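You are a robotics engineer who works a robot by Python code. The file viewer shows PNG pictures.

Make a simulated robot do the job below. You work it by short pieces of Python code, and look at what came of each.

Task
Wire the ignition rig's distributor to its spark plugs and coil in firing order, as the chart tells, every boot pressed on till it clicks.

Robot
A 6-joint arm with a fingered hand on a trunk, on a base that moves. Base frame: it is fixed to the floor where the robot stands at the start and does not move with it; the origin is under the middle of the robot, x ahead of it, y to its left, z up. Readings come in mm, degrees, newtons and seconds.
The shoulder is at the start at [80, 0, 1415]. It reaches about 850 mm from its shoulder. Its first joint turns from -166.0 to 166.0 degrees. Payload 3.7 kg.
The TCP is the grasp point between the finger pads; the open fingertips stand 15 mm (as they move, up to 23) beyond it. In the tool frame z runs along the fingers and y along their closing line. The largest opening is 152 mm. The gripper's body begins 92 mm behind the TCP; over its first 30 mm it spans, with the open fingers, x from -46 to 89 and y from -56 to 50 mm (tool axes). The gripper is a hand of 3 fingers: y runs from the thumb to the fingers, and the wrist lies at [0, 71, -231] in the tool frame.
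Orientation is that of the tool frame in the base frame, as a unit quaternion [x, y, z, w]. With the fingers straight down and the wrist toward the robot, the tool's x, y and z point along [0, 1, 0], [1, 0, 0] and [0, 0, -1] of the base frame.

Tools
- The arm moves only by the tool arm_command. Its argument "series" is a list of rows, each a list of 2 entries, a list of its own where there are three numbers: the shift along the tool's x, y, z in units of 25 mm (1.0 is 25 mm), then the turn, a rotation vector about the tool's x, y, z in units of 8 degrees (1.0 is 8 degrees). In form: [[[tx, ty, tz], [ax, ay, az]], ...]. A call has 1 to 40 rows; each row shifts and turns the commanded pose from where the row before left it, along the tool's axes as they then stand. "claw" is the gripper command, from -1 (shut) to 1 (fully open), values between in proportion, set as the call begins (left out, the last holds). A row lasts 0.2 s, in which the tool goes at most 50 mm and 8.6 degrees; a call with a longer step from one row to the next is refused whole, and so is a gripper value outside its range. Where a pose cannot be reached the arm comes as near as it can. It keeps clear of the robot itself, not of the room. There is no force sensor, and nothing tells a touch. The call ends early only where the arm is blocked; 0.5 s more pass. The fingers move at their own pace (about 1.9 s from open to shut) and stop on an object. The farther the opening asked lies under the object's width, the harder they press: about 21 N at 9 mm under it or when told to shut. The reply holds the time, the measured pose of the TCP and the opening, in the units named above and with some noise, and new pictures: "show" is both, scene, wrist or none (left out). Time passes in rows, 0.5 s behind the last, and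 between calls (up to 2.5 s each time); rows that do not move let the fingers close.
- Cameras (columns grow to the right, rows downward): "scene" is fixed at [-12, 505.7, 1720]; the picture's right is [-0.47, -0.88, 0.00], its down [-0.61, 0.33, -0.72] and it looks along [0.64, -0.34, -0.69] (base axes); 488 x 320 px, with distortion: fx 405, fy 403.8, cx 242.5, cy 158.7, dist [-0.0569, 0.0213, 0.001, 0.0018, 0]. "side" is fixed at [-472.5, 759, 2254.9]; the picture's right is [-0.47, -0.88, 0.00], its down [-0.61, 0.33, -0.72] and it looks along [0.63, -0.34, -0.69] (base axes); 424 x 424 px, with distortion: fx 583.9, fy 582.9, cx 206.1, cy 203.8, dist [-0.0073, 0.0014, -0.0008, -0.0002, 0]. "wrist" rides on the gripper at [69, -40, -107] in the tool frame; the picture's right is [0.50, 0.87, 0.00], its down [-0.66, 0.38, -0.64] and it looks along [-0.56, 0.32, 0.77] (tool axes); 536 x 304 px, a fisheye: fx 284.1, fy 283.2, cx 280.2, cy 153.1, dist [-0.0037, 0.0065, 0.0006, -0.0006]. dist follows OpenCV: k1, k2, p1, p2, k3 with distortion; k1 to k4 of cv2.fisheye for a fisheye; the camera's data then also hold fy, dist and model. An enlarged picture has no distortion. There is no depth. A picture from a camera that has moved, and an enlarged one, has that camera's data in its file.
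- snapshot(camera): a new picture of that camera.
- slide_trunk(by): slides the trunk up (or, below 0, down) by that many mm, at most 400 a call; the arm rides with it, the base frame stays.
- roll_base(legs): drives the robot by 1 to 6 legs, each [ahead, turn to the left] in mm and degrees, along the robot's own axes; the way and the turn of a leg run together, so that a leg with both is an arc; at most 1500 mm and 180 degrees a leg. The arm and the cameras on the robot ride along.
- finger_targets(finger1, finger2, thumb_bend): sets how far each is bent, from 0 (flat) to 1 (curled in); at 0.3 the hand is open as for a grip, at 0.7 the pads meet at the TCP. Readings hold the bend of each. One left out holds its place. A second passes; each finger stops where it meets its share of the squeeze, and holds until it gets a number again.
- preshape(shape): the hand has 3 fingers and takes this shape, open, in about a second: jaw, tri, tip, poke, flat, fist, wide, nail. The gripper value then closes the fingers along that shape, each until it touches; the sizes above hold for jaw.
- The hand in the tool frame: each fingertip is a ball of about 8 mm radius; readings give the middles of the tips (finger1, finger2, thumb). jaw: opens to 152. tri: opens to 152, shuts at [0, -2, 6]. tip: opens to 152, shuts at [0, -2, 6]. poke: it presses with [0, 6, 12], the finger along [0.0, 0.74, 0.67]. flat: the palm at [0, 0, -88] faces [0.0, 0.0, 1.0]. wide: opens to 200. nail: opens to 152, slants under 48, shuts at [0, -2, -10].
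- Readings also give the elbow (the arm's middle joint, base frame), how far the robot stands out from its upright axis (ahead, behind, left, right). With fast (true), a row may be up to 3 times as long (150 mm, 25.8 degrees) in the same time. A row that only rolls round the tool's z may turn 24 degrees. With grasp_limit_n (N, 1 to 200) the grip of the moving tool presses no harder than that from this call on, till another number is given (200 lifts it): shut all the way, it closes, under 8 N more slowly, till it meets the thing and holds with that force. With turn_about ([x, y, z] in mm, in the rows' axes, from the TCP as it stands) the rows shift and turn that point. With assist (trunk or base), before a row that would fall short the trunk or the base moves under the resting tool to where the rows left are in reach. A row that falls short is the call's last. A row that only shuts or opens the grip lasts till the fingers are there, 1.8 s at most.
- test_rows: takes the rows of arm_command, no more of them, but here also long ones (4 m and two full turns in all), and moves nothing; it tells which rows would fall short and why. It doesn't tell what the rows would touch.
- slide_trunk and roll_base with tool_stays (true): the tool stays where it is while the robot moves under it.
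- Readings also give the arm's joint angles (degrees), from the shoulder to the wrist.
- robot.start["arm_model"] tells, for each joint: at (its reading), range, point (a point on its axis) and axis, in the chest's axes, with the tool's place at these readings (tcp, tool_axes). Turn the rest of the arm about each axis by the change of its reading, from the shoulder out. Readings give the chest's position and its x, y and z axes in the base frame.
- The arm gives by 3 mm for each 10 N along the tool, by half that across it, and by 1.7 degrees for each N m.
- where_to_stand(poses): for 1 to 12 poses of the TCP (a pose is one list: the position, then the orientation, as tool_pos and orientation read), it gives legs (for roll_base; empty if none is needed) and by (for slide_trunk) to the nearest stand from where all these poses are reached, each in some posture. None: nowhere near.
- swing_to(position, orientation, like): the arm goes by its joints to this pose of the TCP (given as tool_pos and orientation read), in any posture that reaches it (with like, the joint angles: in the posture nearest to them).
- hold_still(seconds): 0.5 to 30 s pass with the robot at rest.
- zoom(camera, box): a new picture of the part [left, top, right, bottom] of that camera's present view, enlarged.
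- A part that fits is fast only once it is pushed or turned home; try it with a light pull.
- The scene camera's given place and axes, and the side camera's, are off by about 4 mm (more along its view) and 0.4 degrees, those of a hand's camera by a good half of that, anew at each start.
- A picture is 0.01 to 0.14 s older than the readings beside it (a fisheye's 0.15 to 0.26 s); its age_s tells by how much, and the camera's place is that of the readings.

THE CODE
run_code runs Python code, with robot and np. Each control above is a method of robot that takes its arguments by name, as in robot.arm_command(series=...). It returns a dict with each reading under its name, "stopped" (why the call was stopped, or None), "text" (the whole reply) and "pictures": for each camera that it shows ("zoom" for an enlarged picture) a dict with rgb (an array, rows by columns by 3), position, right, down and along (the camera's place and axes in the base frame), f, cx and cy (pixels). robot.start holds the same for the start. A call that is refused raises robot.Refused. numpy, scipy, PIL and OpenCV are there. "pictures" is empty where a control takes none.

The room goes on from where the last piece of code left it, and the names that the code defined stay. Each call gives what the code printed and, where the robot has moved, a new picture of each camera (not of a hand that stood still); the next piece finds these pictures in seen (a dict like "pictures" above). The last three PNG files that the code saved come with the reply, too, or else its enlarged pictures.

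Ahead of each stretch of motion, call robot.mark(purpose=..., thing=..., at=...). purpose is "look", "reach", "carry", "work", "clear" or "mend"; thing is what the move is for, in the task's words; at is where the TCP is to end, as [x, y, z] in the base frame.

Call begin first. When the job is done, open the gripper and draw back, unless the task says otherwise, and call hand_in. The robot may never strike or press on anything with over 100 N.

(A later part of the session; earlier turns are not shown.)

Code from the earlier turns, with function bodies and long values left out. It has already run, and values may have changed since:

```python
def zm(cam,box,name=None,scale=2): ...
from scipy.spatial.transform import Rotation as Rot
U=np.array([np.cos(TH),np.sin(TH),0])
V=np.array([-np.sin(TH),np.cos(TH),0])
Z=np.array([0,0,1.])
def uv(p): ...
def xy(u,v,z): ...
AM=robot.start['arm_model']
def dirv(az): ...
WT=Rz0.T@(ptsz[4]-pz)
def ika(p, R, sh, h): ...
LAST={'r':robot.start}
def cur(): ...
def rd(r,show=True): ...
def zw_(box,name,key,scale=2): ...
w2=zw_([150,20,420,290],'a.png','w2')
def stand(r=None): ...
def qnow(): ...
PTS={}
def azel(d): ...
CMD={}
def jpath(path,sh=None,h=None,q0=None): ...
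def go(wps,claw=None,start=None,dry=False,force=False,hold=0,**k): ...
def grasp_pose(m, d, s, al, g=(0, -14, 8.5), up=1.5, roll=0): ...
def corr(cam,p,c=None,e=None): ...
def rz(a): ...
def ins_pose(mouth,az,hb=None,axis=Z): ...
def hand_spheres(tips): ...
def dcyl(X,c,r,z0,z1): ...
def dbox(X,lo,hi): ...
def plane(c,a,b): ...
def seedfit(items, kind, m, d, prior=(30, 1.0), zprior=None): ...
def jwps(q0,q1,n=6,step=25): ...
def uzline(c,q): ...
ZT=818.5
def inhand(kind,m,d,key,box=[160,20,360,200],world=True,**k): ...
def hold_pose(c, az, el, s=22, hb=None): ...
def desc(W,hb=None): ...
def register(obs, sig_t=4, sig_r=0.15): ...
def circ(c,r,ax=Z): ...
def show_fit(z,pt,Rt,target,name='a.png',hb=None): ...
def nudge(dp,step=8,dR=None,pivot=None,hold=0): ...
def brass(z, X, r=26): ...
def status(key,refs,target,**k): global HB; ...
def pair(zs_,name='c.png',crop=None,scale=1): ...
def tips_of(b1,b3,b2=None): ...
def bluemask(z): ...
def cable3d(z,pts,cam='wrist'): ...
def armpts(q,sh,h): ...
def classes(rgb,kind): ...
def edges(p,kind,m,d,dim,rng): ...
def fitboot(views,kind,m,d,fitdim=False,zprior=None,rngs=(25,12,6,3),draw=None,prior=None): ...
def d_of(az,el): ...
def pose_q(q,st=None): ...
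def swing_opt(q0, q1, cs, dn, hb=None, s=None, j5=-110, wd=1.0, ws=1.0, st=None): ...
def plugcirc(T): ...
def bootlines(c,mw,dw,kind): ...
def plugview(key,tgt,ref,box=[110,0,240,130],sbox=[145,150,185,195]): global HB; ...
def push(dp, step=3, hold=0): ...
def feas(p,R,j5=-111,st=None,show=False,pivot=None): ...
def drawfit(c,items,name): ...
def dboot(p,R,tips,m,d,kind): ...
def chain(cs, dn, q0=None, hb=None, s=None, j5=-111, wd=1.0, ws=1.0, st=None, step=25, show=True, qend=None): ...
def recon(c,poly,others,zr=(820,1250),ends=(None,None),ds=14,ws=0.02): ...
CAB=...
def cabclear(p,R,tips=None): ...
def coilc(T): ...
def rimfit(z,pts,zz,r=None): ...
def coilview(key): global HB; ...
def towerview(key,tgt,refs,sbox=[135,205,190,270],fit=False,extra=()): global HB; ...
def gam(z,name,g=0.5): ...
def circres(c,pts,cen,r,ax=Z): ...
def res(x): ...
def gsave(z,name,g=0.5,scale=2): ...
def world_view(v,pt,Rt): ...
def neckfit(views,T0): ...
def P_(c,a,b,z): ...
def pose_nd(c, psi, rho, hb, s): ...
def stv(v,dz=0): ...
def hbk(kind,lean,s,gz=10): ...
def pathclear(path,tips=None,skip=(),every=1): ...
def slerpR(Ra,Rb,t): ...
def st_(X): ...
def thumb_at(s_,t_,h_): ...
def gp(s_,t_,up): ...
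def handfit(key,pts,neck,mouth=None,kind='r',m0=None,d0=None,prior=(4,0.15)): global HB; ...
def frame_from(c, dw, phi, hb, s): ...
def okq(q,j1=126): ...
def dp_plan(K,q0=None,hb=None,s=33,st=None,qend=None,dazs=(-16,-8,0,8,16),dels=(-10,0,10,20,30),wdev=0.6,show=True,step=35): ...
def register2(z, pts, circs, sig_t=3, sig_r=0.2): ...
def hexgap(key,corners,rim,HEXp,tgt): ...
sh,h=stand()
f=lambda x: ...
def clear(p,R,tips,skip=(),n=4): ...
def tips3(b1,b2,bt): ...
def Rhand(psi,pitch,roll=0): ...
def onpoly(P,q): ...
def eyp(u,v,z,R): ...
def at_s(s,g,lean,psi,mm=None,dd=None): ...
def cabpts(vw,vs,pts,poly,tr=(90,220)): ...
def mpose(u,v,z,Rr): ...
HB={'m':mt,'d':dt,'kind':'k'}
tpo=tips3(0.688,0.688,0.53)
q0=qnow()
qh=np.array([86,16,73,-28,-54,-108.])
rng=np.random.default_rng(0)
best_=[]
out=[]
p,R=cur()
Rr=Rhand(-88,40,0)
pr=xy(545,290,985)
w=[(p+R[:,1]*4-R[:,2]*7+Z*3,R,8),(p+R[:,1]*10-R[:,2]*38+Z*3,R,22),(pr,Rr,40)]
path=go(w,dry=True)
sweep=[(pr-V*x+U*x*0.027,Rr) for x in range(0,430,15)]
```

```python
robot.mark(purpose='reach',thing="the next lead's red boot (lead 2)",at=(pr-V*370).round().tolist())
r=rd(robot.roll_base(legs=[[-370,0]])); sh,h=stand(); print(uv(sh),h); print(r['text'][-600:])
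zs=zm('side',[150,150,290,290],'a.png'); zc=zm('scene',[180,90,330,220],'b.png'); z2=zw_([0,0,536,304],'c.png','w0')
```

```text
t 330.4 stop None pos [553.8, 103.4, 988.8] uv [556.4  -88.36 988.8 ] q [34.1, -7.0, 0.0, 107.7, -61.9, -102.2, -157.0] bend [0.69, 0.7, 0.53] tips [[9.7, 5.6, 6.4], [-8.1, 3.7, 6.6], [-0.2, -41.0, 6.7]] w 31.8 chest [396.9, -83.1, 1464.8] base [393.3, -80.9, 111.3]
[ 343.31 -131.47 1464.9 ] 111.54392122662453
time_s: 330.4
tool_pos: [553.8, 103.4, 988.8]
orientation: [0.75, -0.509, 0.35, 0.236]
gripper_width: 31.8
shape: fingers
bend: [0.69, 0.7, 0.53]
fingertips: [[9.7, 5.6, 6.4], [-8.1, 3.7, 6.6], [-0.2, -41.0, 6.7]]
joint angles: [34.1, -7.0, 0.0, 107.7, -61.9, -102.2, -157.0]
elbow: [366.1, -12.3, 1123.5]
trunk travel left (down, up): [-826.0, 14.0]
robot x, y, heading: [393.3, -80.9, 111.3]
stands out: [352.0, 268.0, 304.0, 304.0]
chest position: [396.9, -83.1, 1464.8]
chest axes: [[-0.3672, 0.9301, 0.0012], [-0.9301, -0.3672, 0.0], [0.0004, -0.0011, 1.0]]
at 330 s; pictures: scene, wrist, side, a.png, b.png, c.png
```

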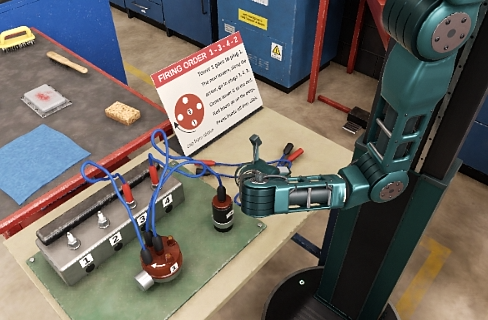

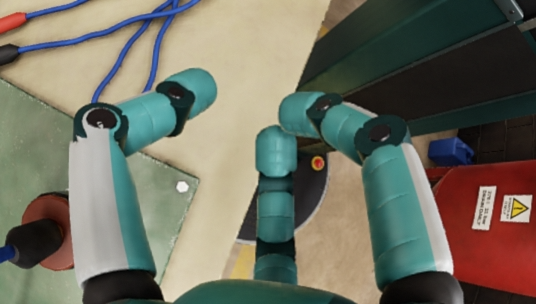

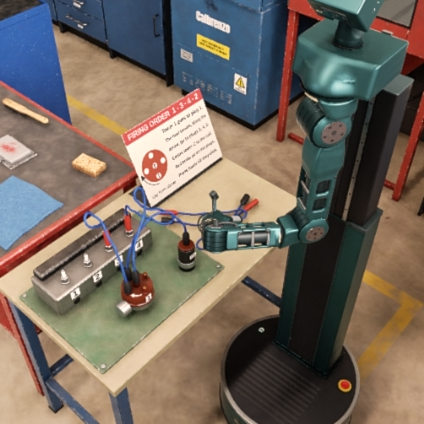

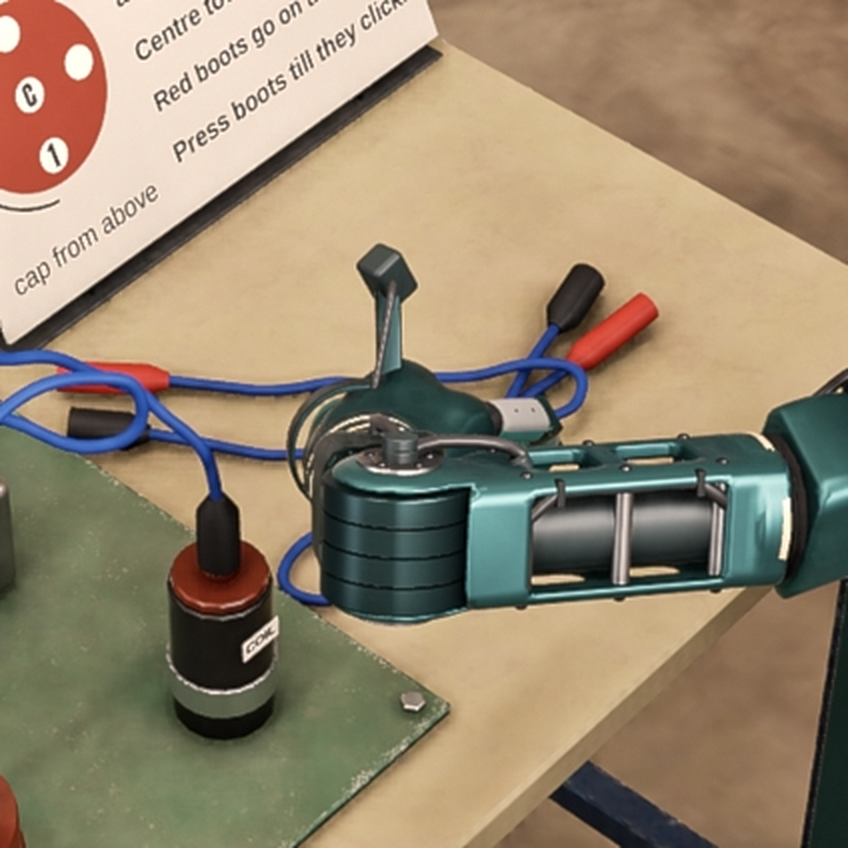

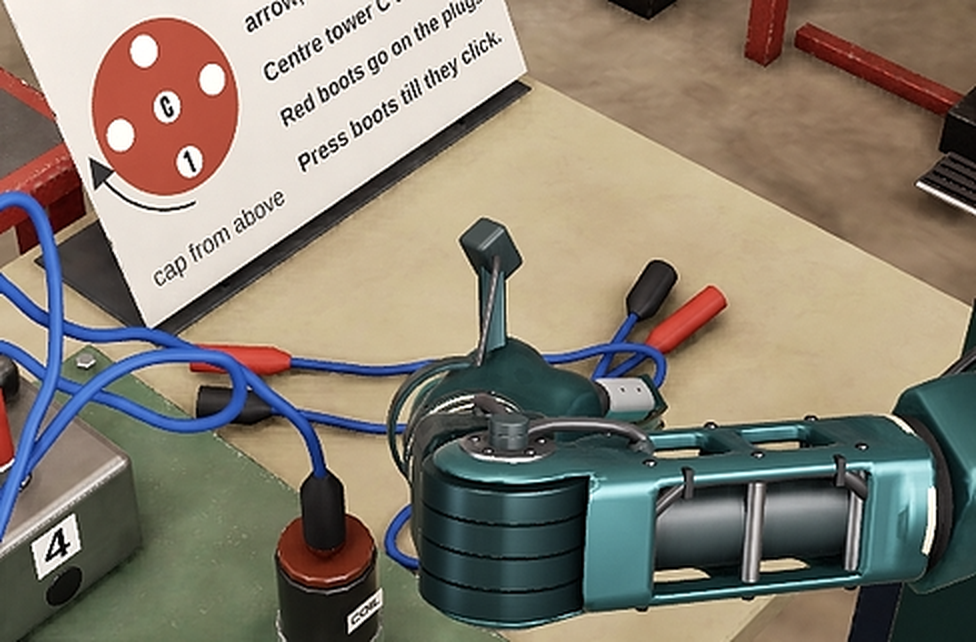

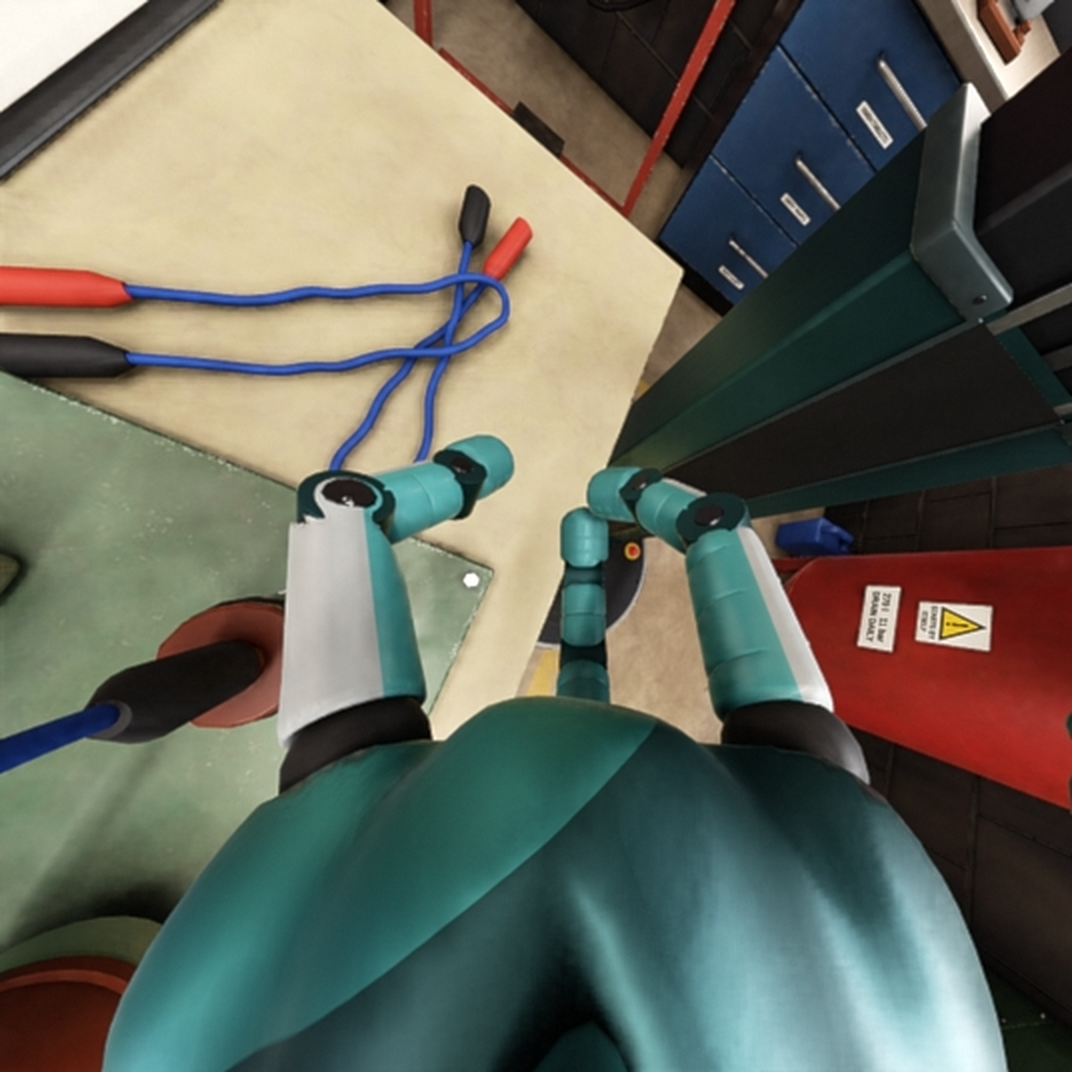

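```python
za=zw_([130,0,230,70],'a.png','pa'); zb=zw_([0,0,90,80],'b.png','pb'); zc=zm('scene',[200,135,250,180],'c.png')
```

```text
at 330 s; pictures: a.png, b.png, c.png
```

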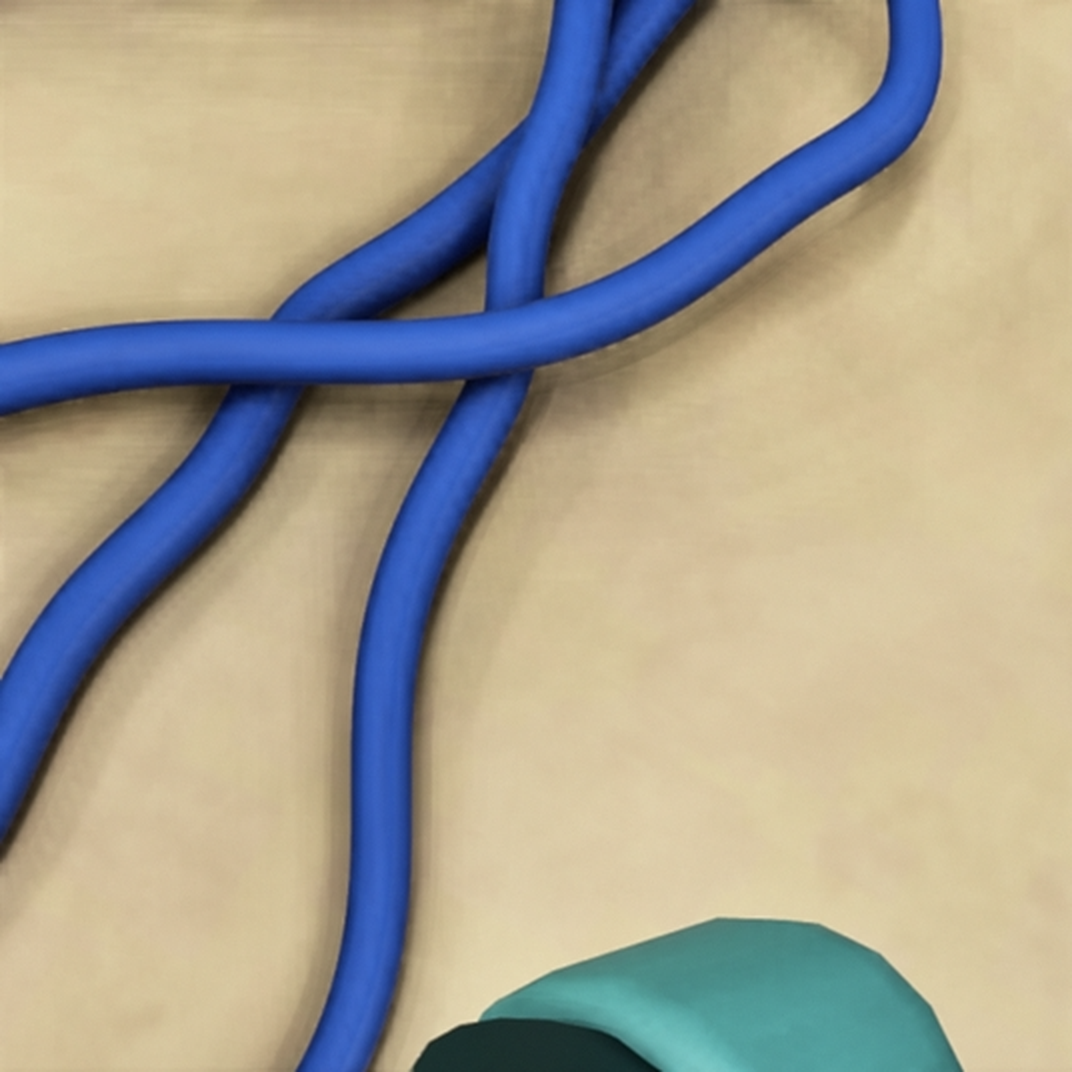

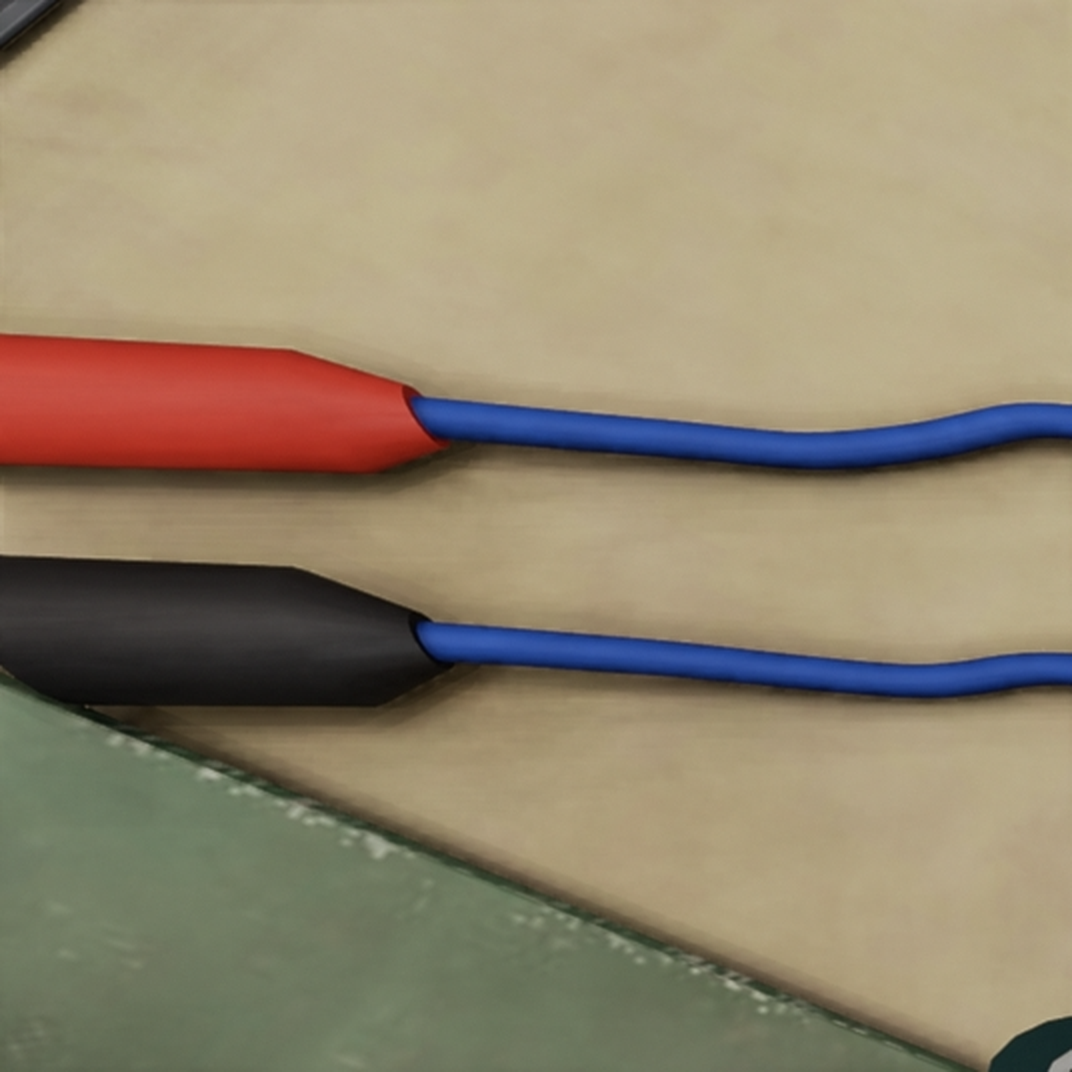

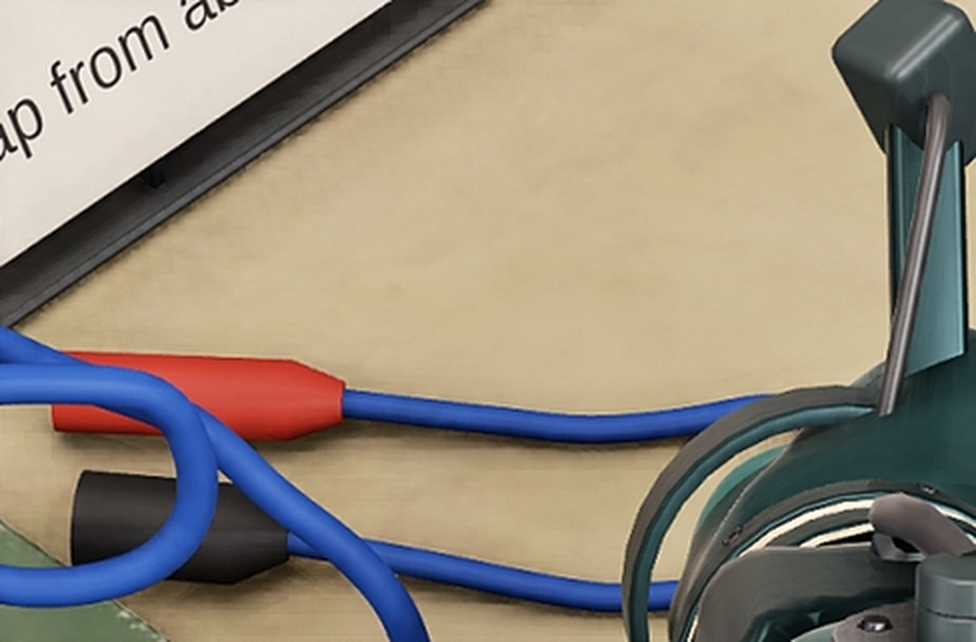

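```python
p,R=cur(); vb=world_view(zb,p,R); vc=corr('scene',zc); v0=world_view(z2,p,R)
mR,dR,e=seedfit([(vb,[(0,334),(150,342),(295,350),(405,386),(445,446),(370,473),(150,468),(0,465)],(425,415),None),(vc,[(53,405),(55,430),(150,437),(290,440),(343,418),(345,382),(297,360),(150,354),(70,351)],None,None)],'r',xy(889,-94.6,828),dirv(-139),zprior=(ZT+9.2,1.5,0.03))
print(uv(mR),azel(dR),e)
mK,dK,e=seedfit([(vb,[(0,555),(150,562),(297,568),(420,614),(452,664),(380,706),(100,705)],(435,640),None),(vc,[(72,520),(74,565),(84,471),(170,478),(237,583),(287,558),(170,577)],None,None)],'k',xy(859,-70.5,830),dirv(-150),zprior=(ZT+11.3,1.5,0.05))
print(uv(mK),azel(dK),e)
drawfit(vb,[('r',mR,dR),('k',mK,dK)],'b.png'); drawfit(vc,[('r',mR,dR),('k',mK,dK)],'c.png')
A=np.array([P_(v0,a,b,823) for a,b in [(130,292),(250,300),(330,291),(410,288),(460,278),(495,285),(505,305),(490,330),(450,349),(390,354),(330,367),(250,369),(130,358)]]); print(A.round().tolist())
for n,a in [('c red mouth',(523,223)),('c red neck',(487,277)),('c blk mouth',(477,190)),('c blk neck',(468,243))]: print(n,P_(v0,*a,828))
```

```text
[894.43 -96.55 825.99] (-139.2, -2.2) 0.81
[858.19 -70.89 828.74] (-143.2, -2.1) 1.2
[[845.0, -139.0, 823.0], [797.0, -174.0, 823.0], [764.0, -212.0, 823.0], [723.0, -253.0, 823.0], [697.0, -289.0, 823.0], [670.0, -304.0, 823.0], [655.0, -292.0, 823.0], [656.0, -261.0, 823.0], [675.0, -223.0, 823.0], [710.0, -191.0, 823.0], [737.0, -157.0, 823.0], [774.0, -128.0, 823.0], [824.0, -100.0, 823.0]]
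c red mouth [ 674.89 -377.84  828.  ]
c red neck [ 677.65 -302.11  828.  ]
c blk mouth [ 719.84 -375.13  828.  ]
c blk neck [ 703.73 -320.53  828.  ]
at 330 s; pictures: b.png, c.png
```

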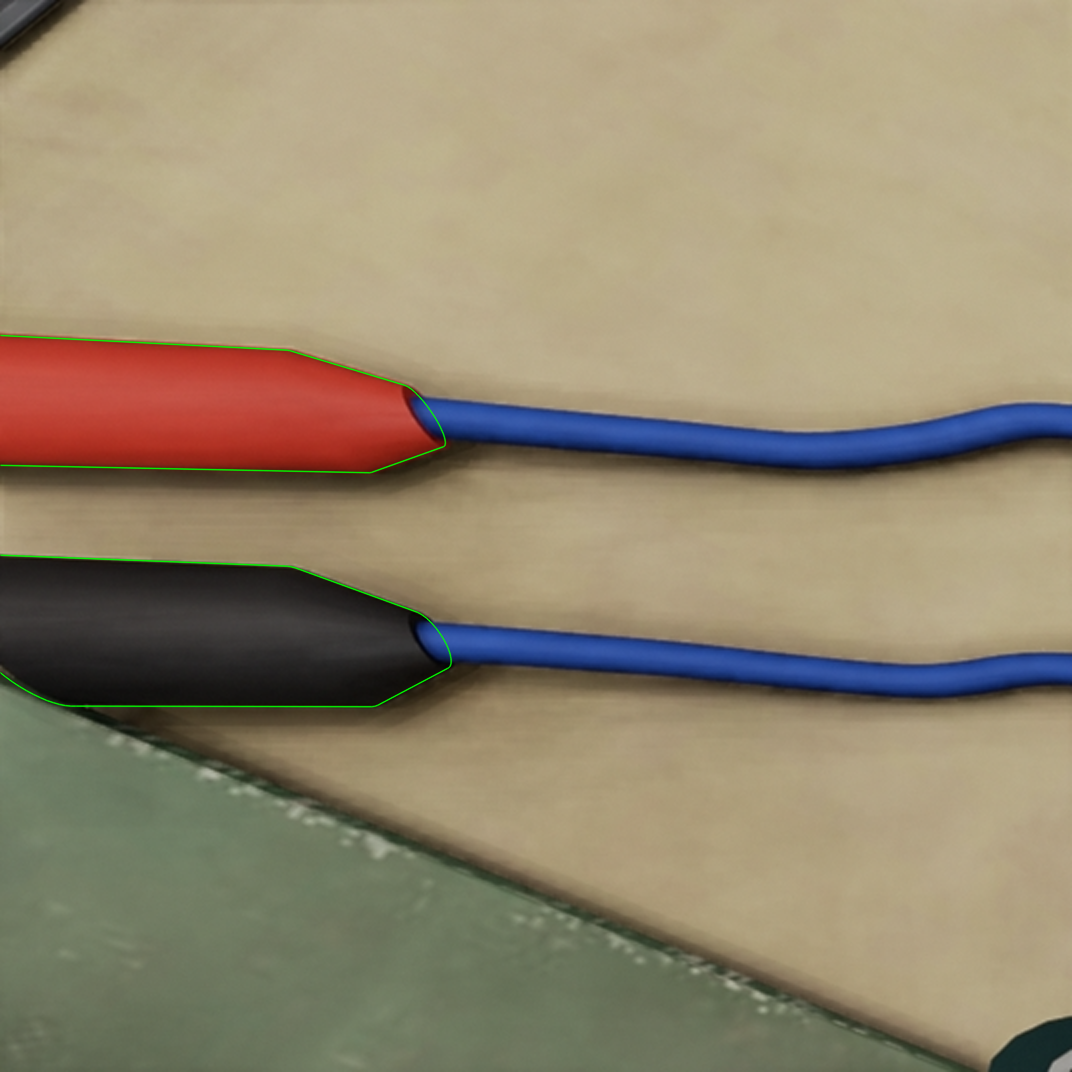

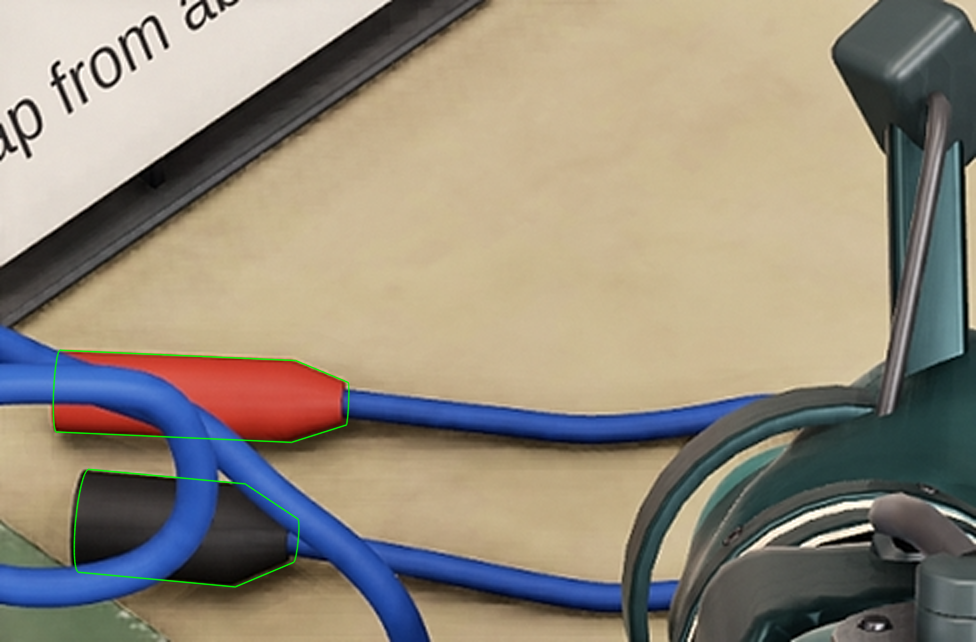

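```python
def armclear(path,st=None,q0=None):
    st=st or stand(); J=jpath(path,*st,q0=q0); worst={}
    for i,q in enumerate(J):
        if np.isnan(q[0]): continue
        P=armpts(q,*st); X=np.concatenate([np.linspace(P[1],P[2],8),np.linspace(P[2],P[4],12)]); Y=uv(X)
        c={k:round(float(np.linalg.norm(X[:,None]-C[None],axis=2).min()-52)) for k,C in CAB.items()}
        c['coil']=round(float(dcyl(X,PTS['coil'],12,820,1005).min()-52)); c['table']=round(float((Y[:,2]-ZT-55).min()))
        c['chart']=round(float(np.where((Y[:,1]<-40)&(Y[:,2]<1150),(Y[:,2]-820)*0.12+925-Y[:,0]-55,999).min()))
        for k,v in c.items():
            if k not in worst or v<worst[k][0]: worst[k]=(v,i)
    return sorted(worst.items(),key=lambda t:t[1][0])[:4]
mR=xy(891.5,-95,827.7); dR=dirv(-139.2); mK=xy(857,-70,829.8)
pg,Rg=grasp_pose(mR,dR,33,20,(0,-14,10.5),0); phov=pg-Rg[:,2]*42
tpo=LAST['r']['fingertips']
print('dboot black',[dboot(pg,Rg,[t],mK,dK,'k') for t in tpo],'red',[dboot(pg,Rg,[t],mR,dR,'r') for t in tpo],clear(pg,Rg,tpo))
p,R=cur(); qh=[q for q in ika(phov,Rg,sh,h) if q[4]<0][0]; print(qh.round())
w=[(xy(640,-190,975),slerpR(R,Rg,0.35),40),(xy(770,-185,920),slerpR(R,Rg,0.8),40),(phov,Rg,30)]
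path=go(w,dry=True); print(pathclear(path)); print(armclear(path))
w2=jwps(qnow(),qh,8,40); path2=go(w2,dry=True); print(pathclear(path2)); print(armclear(path2)); print([uv(x[0]).round().tolist() for x in w2])
```

```text
dboot black [0.4, 3.6, 50.3] red [2.0, 1.2, 9.6] {'table': 1.2, 'chart': 23.7, 'board': 28.1, 'coil': 110.4}
[  90.   18.   68.  -27.  -48. -110.]
rows 14 nan 0 min [  34.  -11.   68.  -62. -102. -157.] max [  94.   18.  117.  -25.  -48. -110.] end [  90.   18.   68.  -27.  -48. -110.] maxstep 10.0
[('chart', (39.3, 14)), ('table', (40.7, 14)), ('board', (60.2, 14)), ('coil', (66.5, 0)), ('cab_b', (67, 0)), ('cab_e', (71, 1)), ('can', (89.0, 0))]
[('b', (108, 14)), ('coil', (112, 14)), ('e', (121, 14)), ('chart', (165, 14))]
rows 32 nan 9 min [  34.   -7.   40.  -68. -154. -157.] max [  92.   33.  108.    1. -102.  -39.] end [nan nan nan nan nan nan] maxstep 15.0
TEST: would fall short: row 5, 6, 7, 8, 9, 10, 11, 12, 13, 14, 15, 16, 17, 18, 19, 20, 21, 22, 23, 24, 25, 26, 27, 28, 29, 30, 31, 32 (row 5: joint 5 at its end (1 is at the shoulder); short by 2.0 mm and 4.0 degrees; no clear posture reaches the last pose from here; it does with the base -300.0 mm ahead and 0.0 to the left and the trunk moved by -300.0; with assist the robot looks for a place from which the rows are in reach)
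Traceback (most recent call last):
  File "code305", line 19, in <module>
    w2=jwps(qnow(),qh,8,40); path2=go(w2,dry=True); print(pathclear(path2)); print(armclear(path2)); print([uv(x[0]).round().tolist() for x in w2])
                                                          ~~~~~~~~~^^^^^^^
  File "code187", line 5, in pathclear
    for i,(p,R) in enumerate(path[::every]):
                             ~~~~^^^^^^^^^
TypeError: 'NoneType' object is not subscriptable
at 330 s; pictures: scene, wrist, side
```

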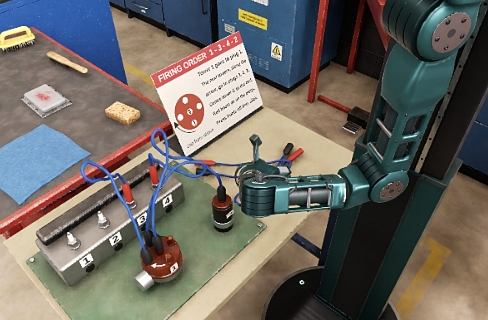

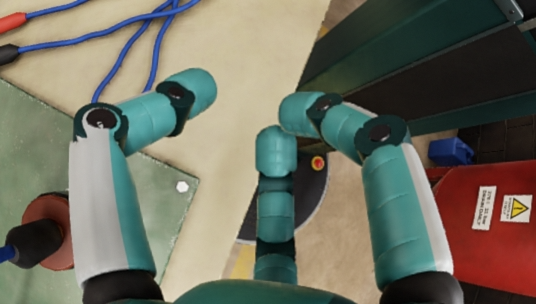

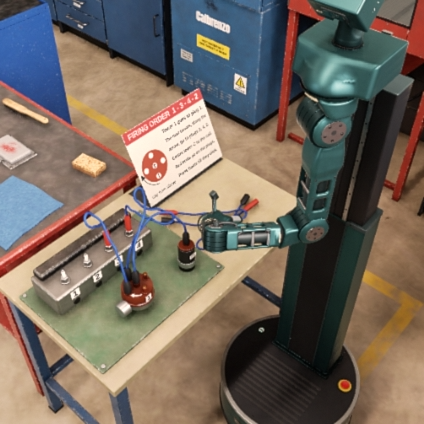

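```python
print(AM['tool_axes'])
for cand in (np.array(AM['tool_axes'],float),np.array(AM['tool_axes'],float).T):
    R0=cand; pp_,RR=pose_q(qnow()); p,R=cur(); print(np.linalg.norm(pp_-p).round(1),np.degrees(Rot.from_matrix(RR.T@R).magnitude()).round(1))
```

```text
[[-0.0007, 1.0, -0.0018], [1.0, 0.0007, 0.0034], [0.0034, -0.0018, -1.0]]
1.5 0.4
1.5 0.1
at 330 s; pictures: none, as the robot has not moved
```

```python
p,R=cur()
w=[(xy(660,-150,975),slerpR(R,Rg,0.37),40),(xy(785,-160,915),slerpR(R,Rg,0.8),40),(phov,Rg,30)]
path=go(w,dry=True); print(pathclear(path)); print(armclear(path))
robot.mark(purpose='reach',thing="lead 2's red boot",at=pg.round().tolist())
if min(v[0] for k,v in pathclear(path))>20 and go(w):
    z2=zw_([150,0,370,220],'a.png','h1'); z1=zm('scene',[190,125,250,180],'c.png')
```

```text
rows 13 nan 0 min [  34.   -8.   68.  -62. -102. -157.] max [  90.   18.  113.  -27.  -48. -110.] end [  90.   18.   68.  -27.  -48. -110.] maxstep 8.0
[('chart', (39.3, 13)), ('table', (40.7, 13)), ('board', (60.2, 13)), ('cab_e', (62, 1)), ('cab_b', (63, 2)), ('coil', (66.5, 0)), ('can', (80.6, 3))]
[('e', (104, 4)), ('b', (108, 13)), ('coil', (112, 13)), ('chart', (165, 13))]
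rows 13 nan 0 min [  34.   -8.   68.  -62. -102. -157.] max [  90.   18.  113.  -27.  -48. -110.] end [  90.   18.   68.  -27.  -48. -110.] maxstep 8.0
t 333.6 stop None pos [832.5, 173.6, 877.7] uv [ 842.5  -115.72  877.7 ] q [89.8, 17.9, 0.0, 67.5, -26.7, -48.6, -110.2] bend [0.69, 0.7, 0.53] tips [[9.7, 5.6, 6.4], [-8.1, 3.7, 6.6], [-0.2, -41.0, 6.7]] w 31.8 chest [395.7, -82.1, 1466.5] base [393.3, -80.9, 111.3]
   err uv [-1.28, 1.98, 0.67] rot(tool) [-0.12, 0.06, 0.05]
at 334 s; pictures: scene, wrist, side, a.png, c.png
```

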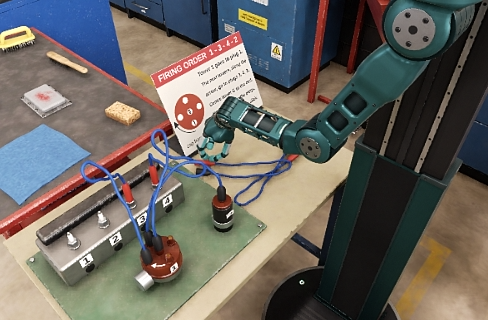

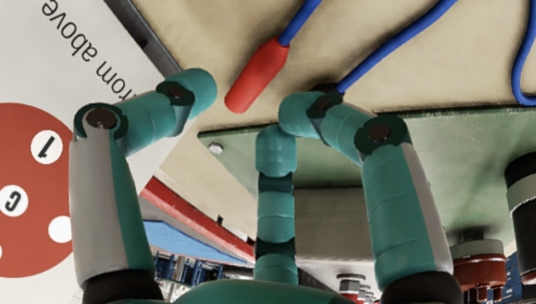

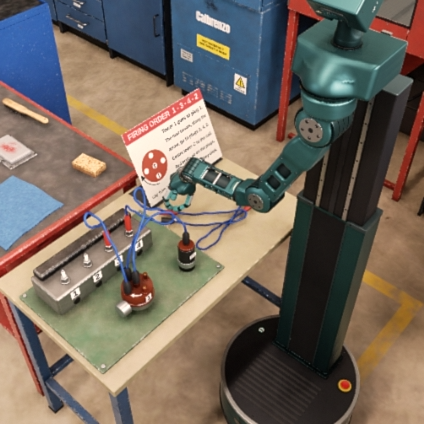

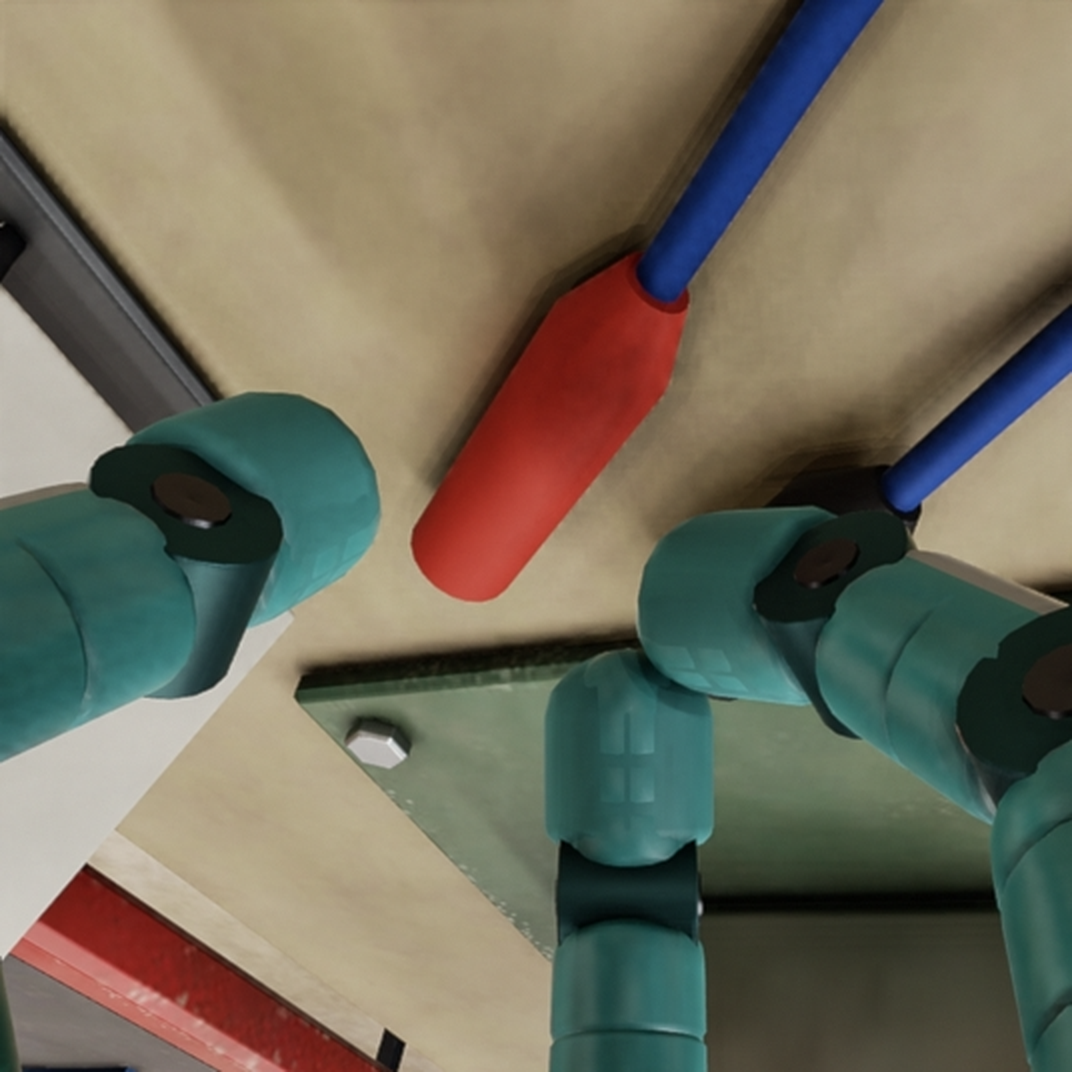

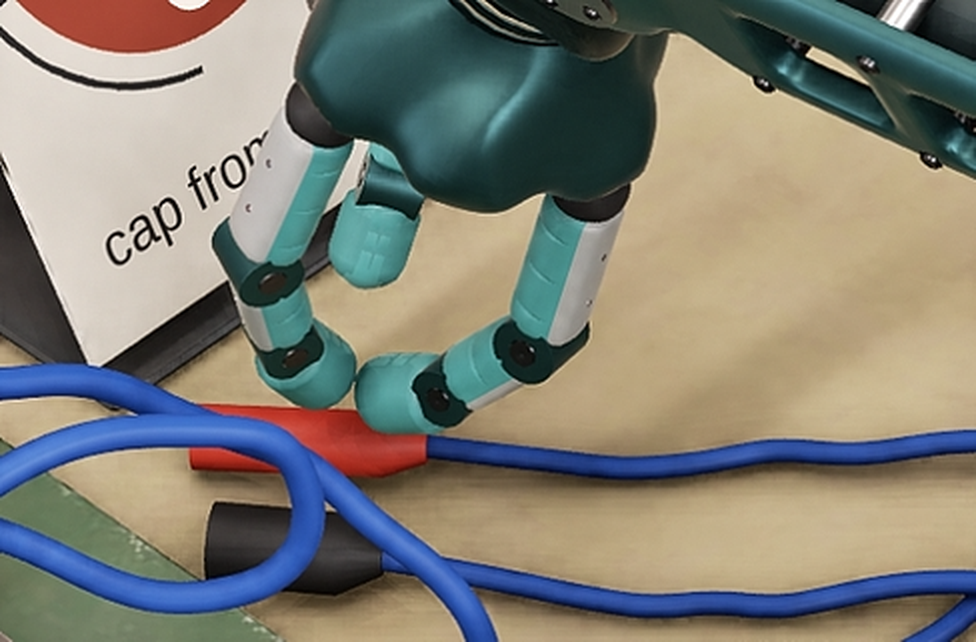

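```python
p,R=cur(); vw=world_view(z2,p,R)
pts=[(412,540),(418,568),(445,595),(475,602),(502,592),(580,500),(667,392),(688,310),(640,252),(560,297),(490,405),(425,515)]
for zp in (None,(ZT+9.2,0.7,0.02)):
    m,d,e=seedfit([(vw,pts,(663,280),None)],'r',mR,dR,zprior=zp); print(uv(m),azel(d),e,'mid',uv(m+d*33))
drawfit(vw,[('r',m,d),('k',mK,dK)],'a.png')
print('black neck',P_(vw,902,492,828.5),uv(mK+dK*46.5),'board corner',P_(vw,298,697,ZT+6))
pg,Rg=grasp_pose(m,d,33,20,(0,-14,10.5),0); print(uv(pg),clear(pg,Rg,tpo),[dboot(pg,Rg,[t],mK,dK,'k') for t in tpo],[uv(pg+Rg@np.array(t)).round(1).tolist() for t in tpo])
```

```text
[890.6  -93.64 828.9 ] (-141.3, -0.1) 0.68 mid [ 864.85 -114.27  828.87]
[891.12 -93.08 828.33] (-141.4, -0.6) 0.67 mid [ 865.32 -113.65  828.  ]
black neck [817.53 -92.81 828.5 ] [819.79 -97.84 828.07] board corner [953.28 -56.39 824.5 ]
[ 853.71 -105.    837.83] {'table': 1.4, 'board': 25.8, 'chart': 25.9, 'coil': 104.5} [-3.7, 1.2, 47.3] [[844.9, -104.9, 828.4], [859.1, -95.9, 834.5], [881.3, -135.5, 831.6]]
at 334 s; pictures: a.png
```

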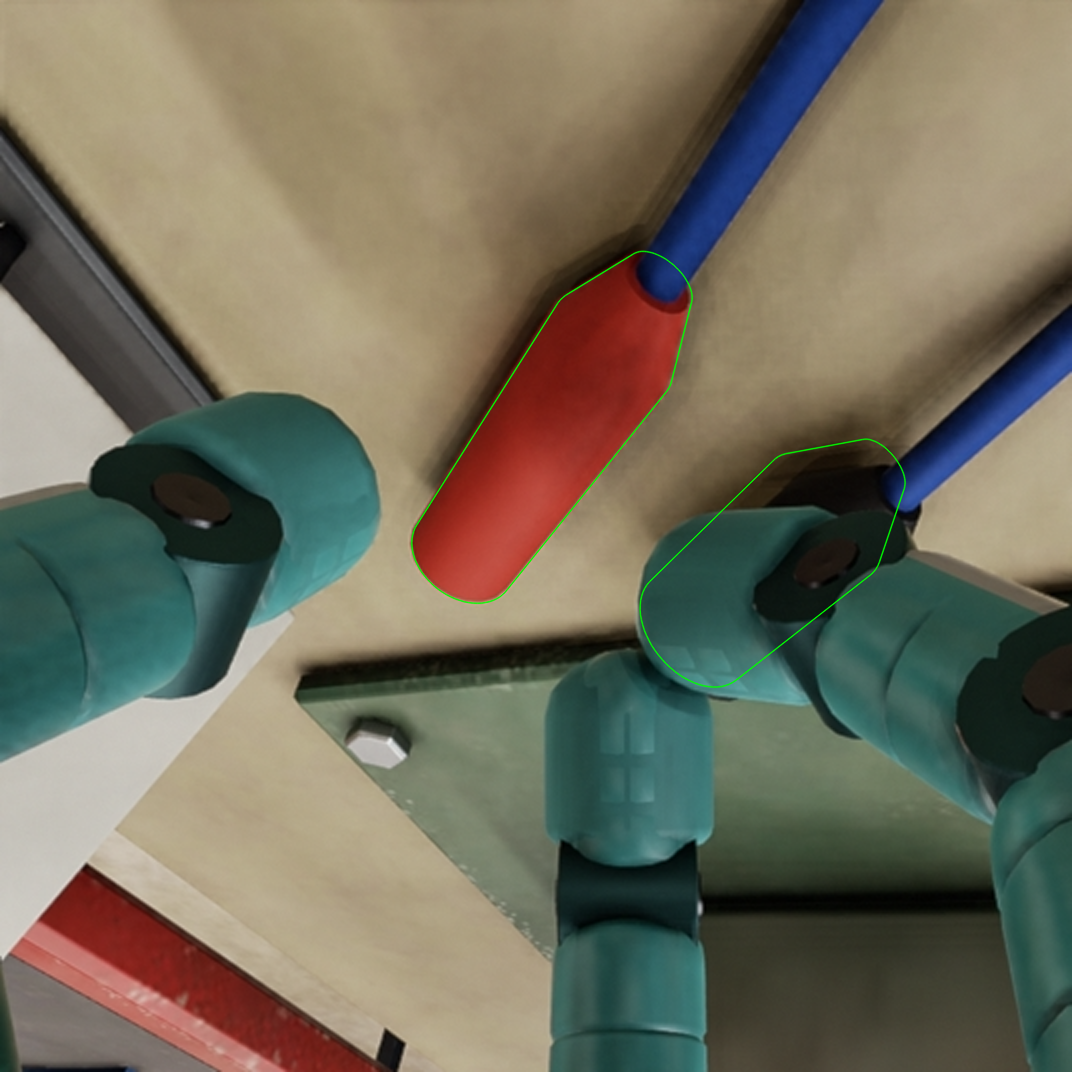

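```python
stL=(xy(329,250,1465),h); tg=tips3(0.688,0.688,0.62); tg[2][2]=11
for lean in (18,24,30):
    for psi in (-110,-95,-80,-65,-50,-35):
        hb=hbk('r',lean,33,10); hb['m'][1]=-9; pi,Ri=ins_pose(PTS['P2']-Z*31,psi,hb)
        o=[]
        for dz in (0,-80):
            Q=[q for q in ika(pi,Ri,stL[0]+Z*dz,h) if q[4]<0]; o.append(np.round(Q[0]).astype(int).tolist() if Q else None)
        print(lean,psi,o,clear(pi,Ri,tg,skip=('P2',),n=3),cabclear(pi,Ri,tg)['d'])
```

```text
18 -110 [None, None] {'P1': -15.4, 'P1hex': 3.7, 'P2hex': 14.2} 73
18 -95 [None, None] {'P1': 5.8, 'P1hex': 11.4, 'P2hex': 14.2} 76
18 -80 [None, [62, 28, 55, -78, -68, -166]] {'P1': 13.4, 'P2hex': 14.2, 'block': 19.8} 71
18 -65 [[63, 20, 50, -88, -50, -153], [63, 15, 76, -72, -54, -180]] {'P1': 13.7, 'P2hex': 14.2, 'block': 21.4} 67
18 -50 [[67, 8, 68, -87, -32, -163], [67, 4, 90, -61, -38, 165]] {'P1': 11.1, 'P2hex': 14.2, 'block': 22.2} 63
18 -35 [[76, 0, 78, -81, -9, -175], [76, -3, 99, -26, -22, 129]] {'P2hex': 14.2, 'P1': 16.8, 'block': 22.4} 39
24 -110 [None, None] {'P1': -13.8, 'P1hex': 9.7, 'P2hex': 15.9} 73
24 -95 [None, [64, 44, 30, -75, -76, -151]] {'P1': 6.0, 'P2hex': 15.9, 'P1hex': 16.7} 74
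24 -80 [[63, 35, 29, -83, -61, -143], [63, 26, 64, -70, -67, -171]] {'P2hex': 15.9, 'P1': 20.5, 'block': 25.9} 70
24 -65 [[64, 17, 60, -77, -48, -163], [64, 14, 82, -63, -55, 174]] {'P2hex': 15.9, 'P1': 20.4, 'block': 25.9} 64
24 -50 [[69, 7, 75, -69, -31, -178], [69, 5, 95, -47, -41, 156]] {'P2hex': 15.9, 'P1': 16.7, 'block': 25.9} 57
24 -35 [[77, -1, 84, -31, -13, 138], [77, -2, 103, -14, -30, 120]] {'P2hex': 15.9, 'P1': 20.6, 'block': 25.9} 37
30 -110 [None, None] {'P1': -9.3, 'P1hex': 16.2, 'P2hex': 17.4} 73
30 -95 [None, [65, 39, 46, -68, -77, -159]] {'P1': 7.4, 'P2hex': 17.4, 'P1hex': 21.6} 71
30 -80 [[64, 29, 45, -73, -60, -154], [64, 25, 70, -63, -68, -176]] {'P2hex': 17.4, 'cover': 28.4, 'P1': 28.5} 64
30 -65 [[66, 16, 67, -66, -48, -171], [66, 14, 87, -53, -57, 169]] {'P2hex': 17.4, 'P1': 27.0, 'block': 28.9} 58
30 -50 [[71, 6, 80, -52, -33, 168], [71, 6, 98, -36, -45, 149]] {'P2hex': 17.4, 'P1': 22.2, 'block': 28.9} 51
30 -35 [[79, 0, 88, -10, -21, 121], [79, 0, 106, -6, -38, 116]] {'P2hex': 17.4, 'P1': 24.7, 'block': 28.9} 35
at 334 s; pictures: none, as the robot has not moved
```

```python
mR,dR=m.copy(),d.copy()
pg,Rg=grasp_pose(mR,dR,33,20,(0,-14,11.2),0)
p,R=cur(); err=p-CMD['p']
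if go([(pg-Rg[:,2]*14,Rg,14),(pg,Rg,7)]):
    z2=zw_([170,30,370,230],'a.png','h1')
```

```text
rows 5 nan 0 min [  88.   18.   50.  -37.  -48. -110.] max [ 90.  23.  67. -27. -39. -95.] end [ 88.  23.  50. -37. -39. -95.] maxstep 4.0
t 334.9 stop None pos [839.1, 187.0, 839.1] uv [ 853.21 -105.31  839.1 ] q [87.9, 22.9, 0.0, 50.2, -36.2, -39.7, -95.7] bend [0.69, 0.7, 0.53] tips [[9.7, 5.6, 6.4], [-8.1, 3.7, 6.6], [-0.2, -41.0, 6.7]] w 31.8 chest [395.7, -82.1, 1466.5] base [393.3, -80.9, 111.3]
   err uv [-0.31, -0.16, 0.61] rot(tool) [0.08, 0.2, -0.24]
at 335 s; pictures: scene, wrist, side, a.png
```

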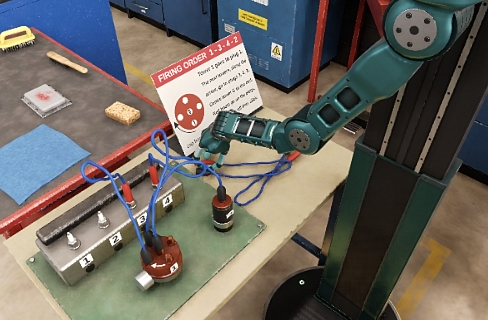

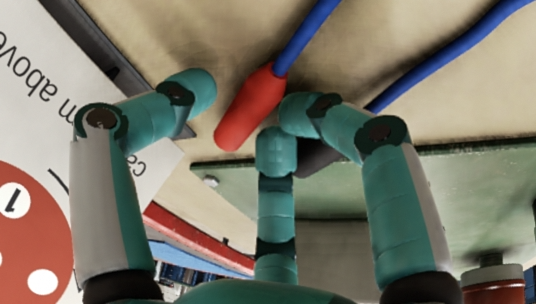

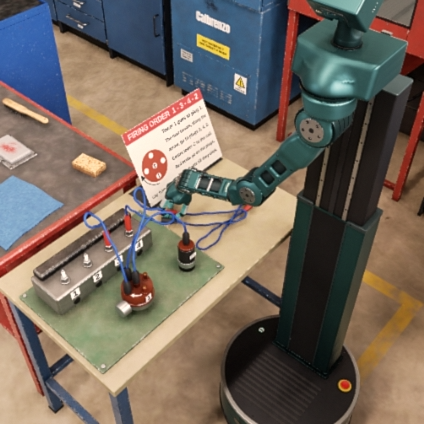

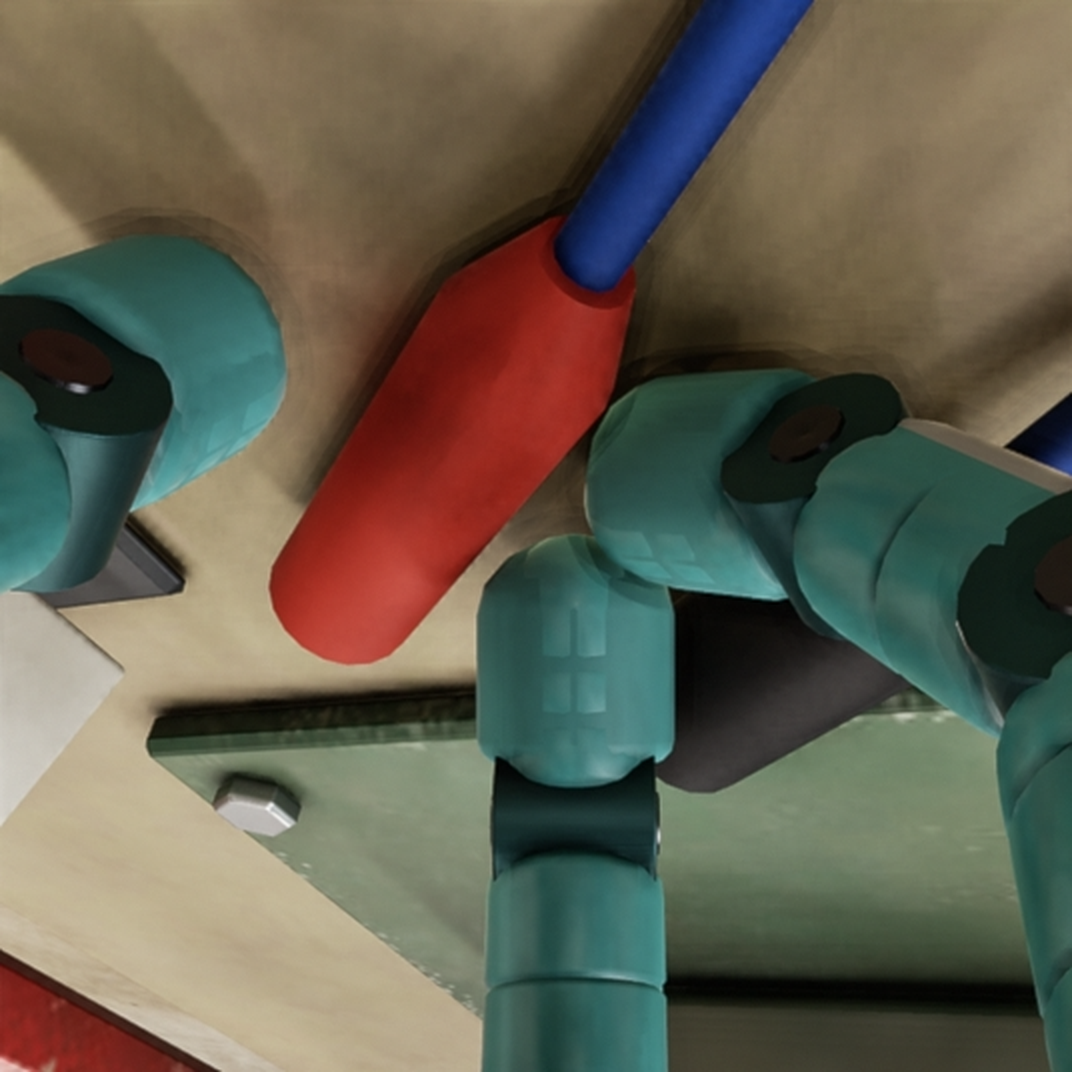

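```python
p,R=cur()
handfit('h1',[(270,590),(278,622),(315,656),(355,665),(392,652),(500,527),(608,405),(634,295),(555,215),(447,278),(370,405),(285,555)],(596,260),kind='r',m0=(mR-p)@R,d0=dR@R,prior=(3,0.1))
mt,dt=HB['m'],HB['d']; print('axis at x=0',(mt-dt*mt[0]/dt[0]).round(1),-mt[0]/dt[0],uv(p+R@mt))
```

```text
m [-32.5 -14.5  23.6] d [0.941, 0.001, -0.338] lean 19.8 yaw 0.0 e 1.02 [[45.5, 20.2, -1.9], [28.7, 19.8, -7.7], [36.1, 27.0, -5.0]]
axis at x=0 [  0.  -14.5  11.9] 34.51452410109438 [892.46 -92.45 828.35]
at 335 s; pictures: a.png
```

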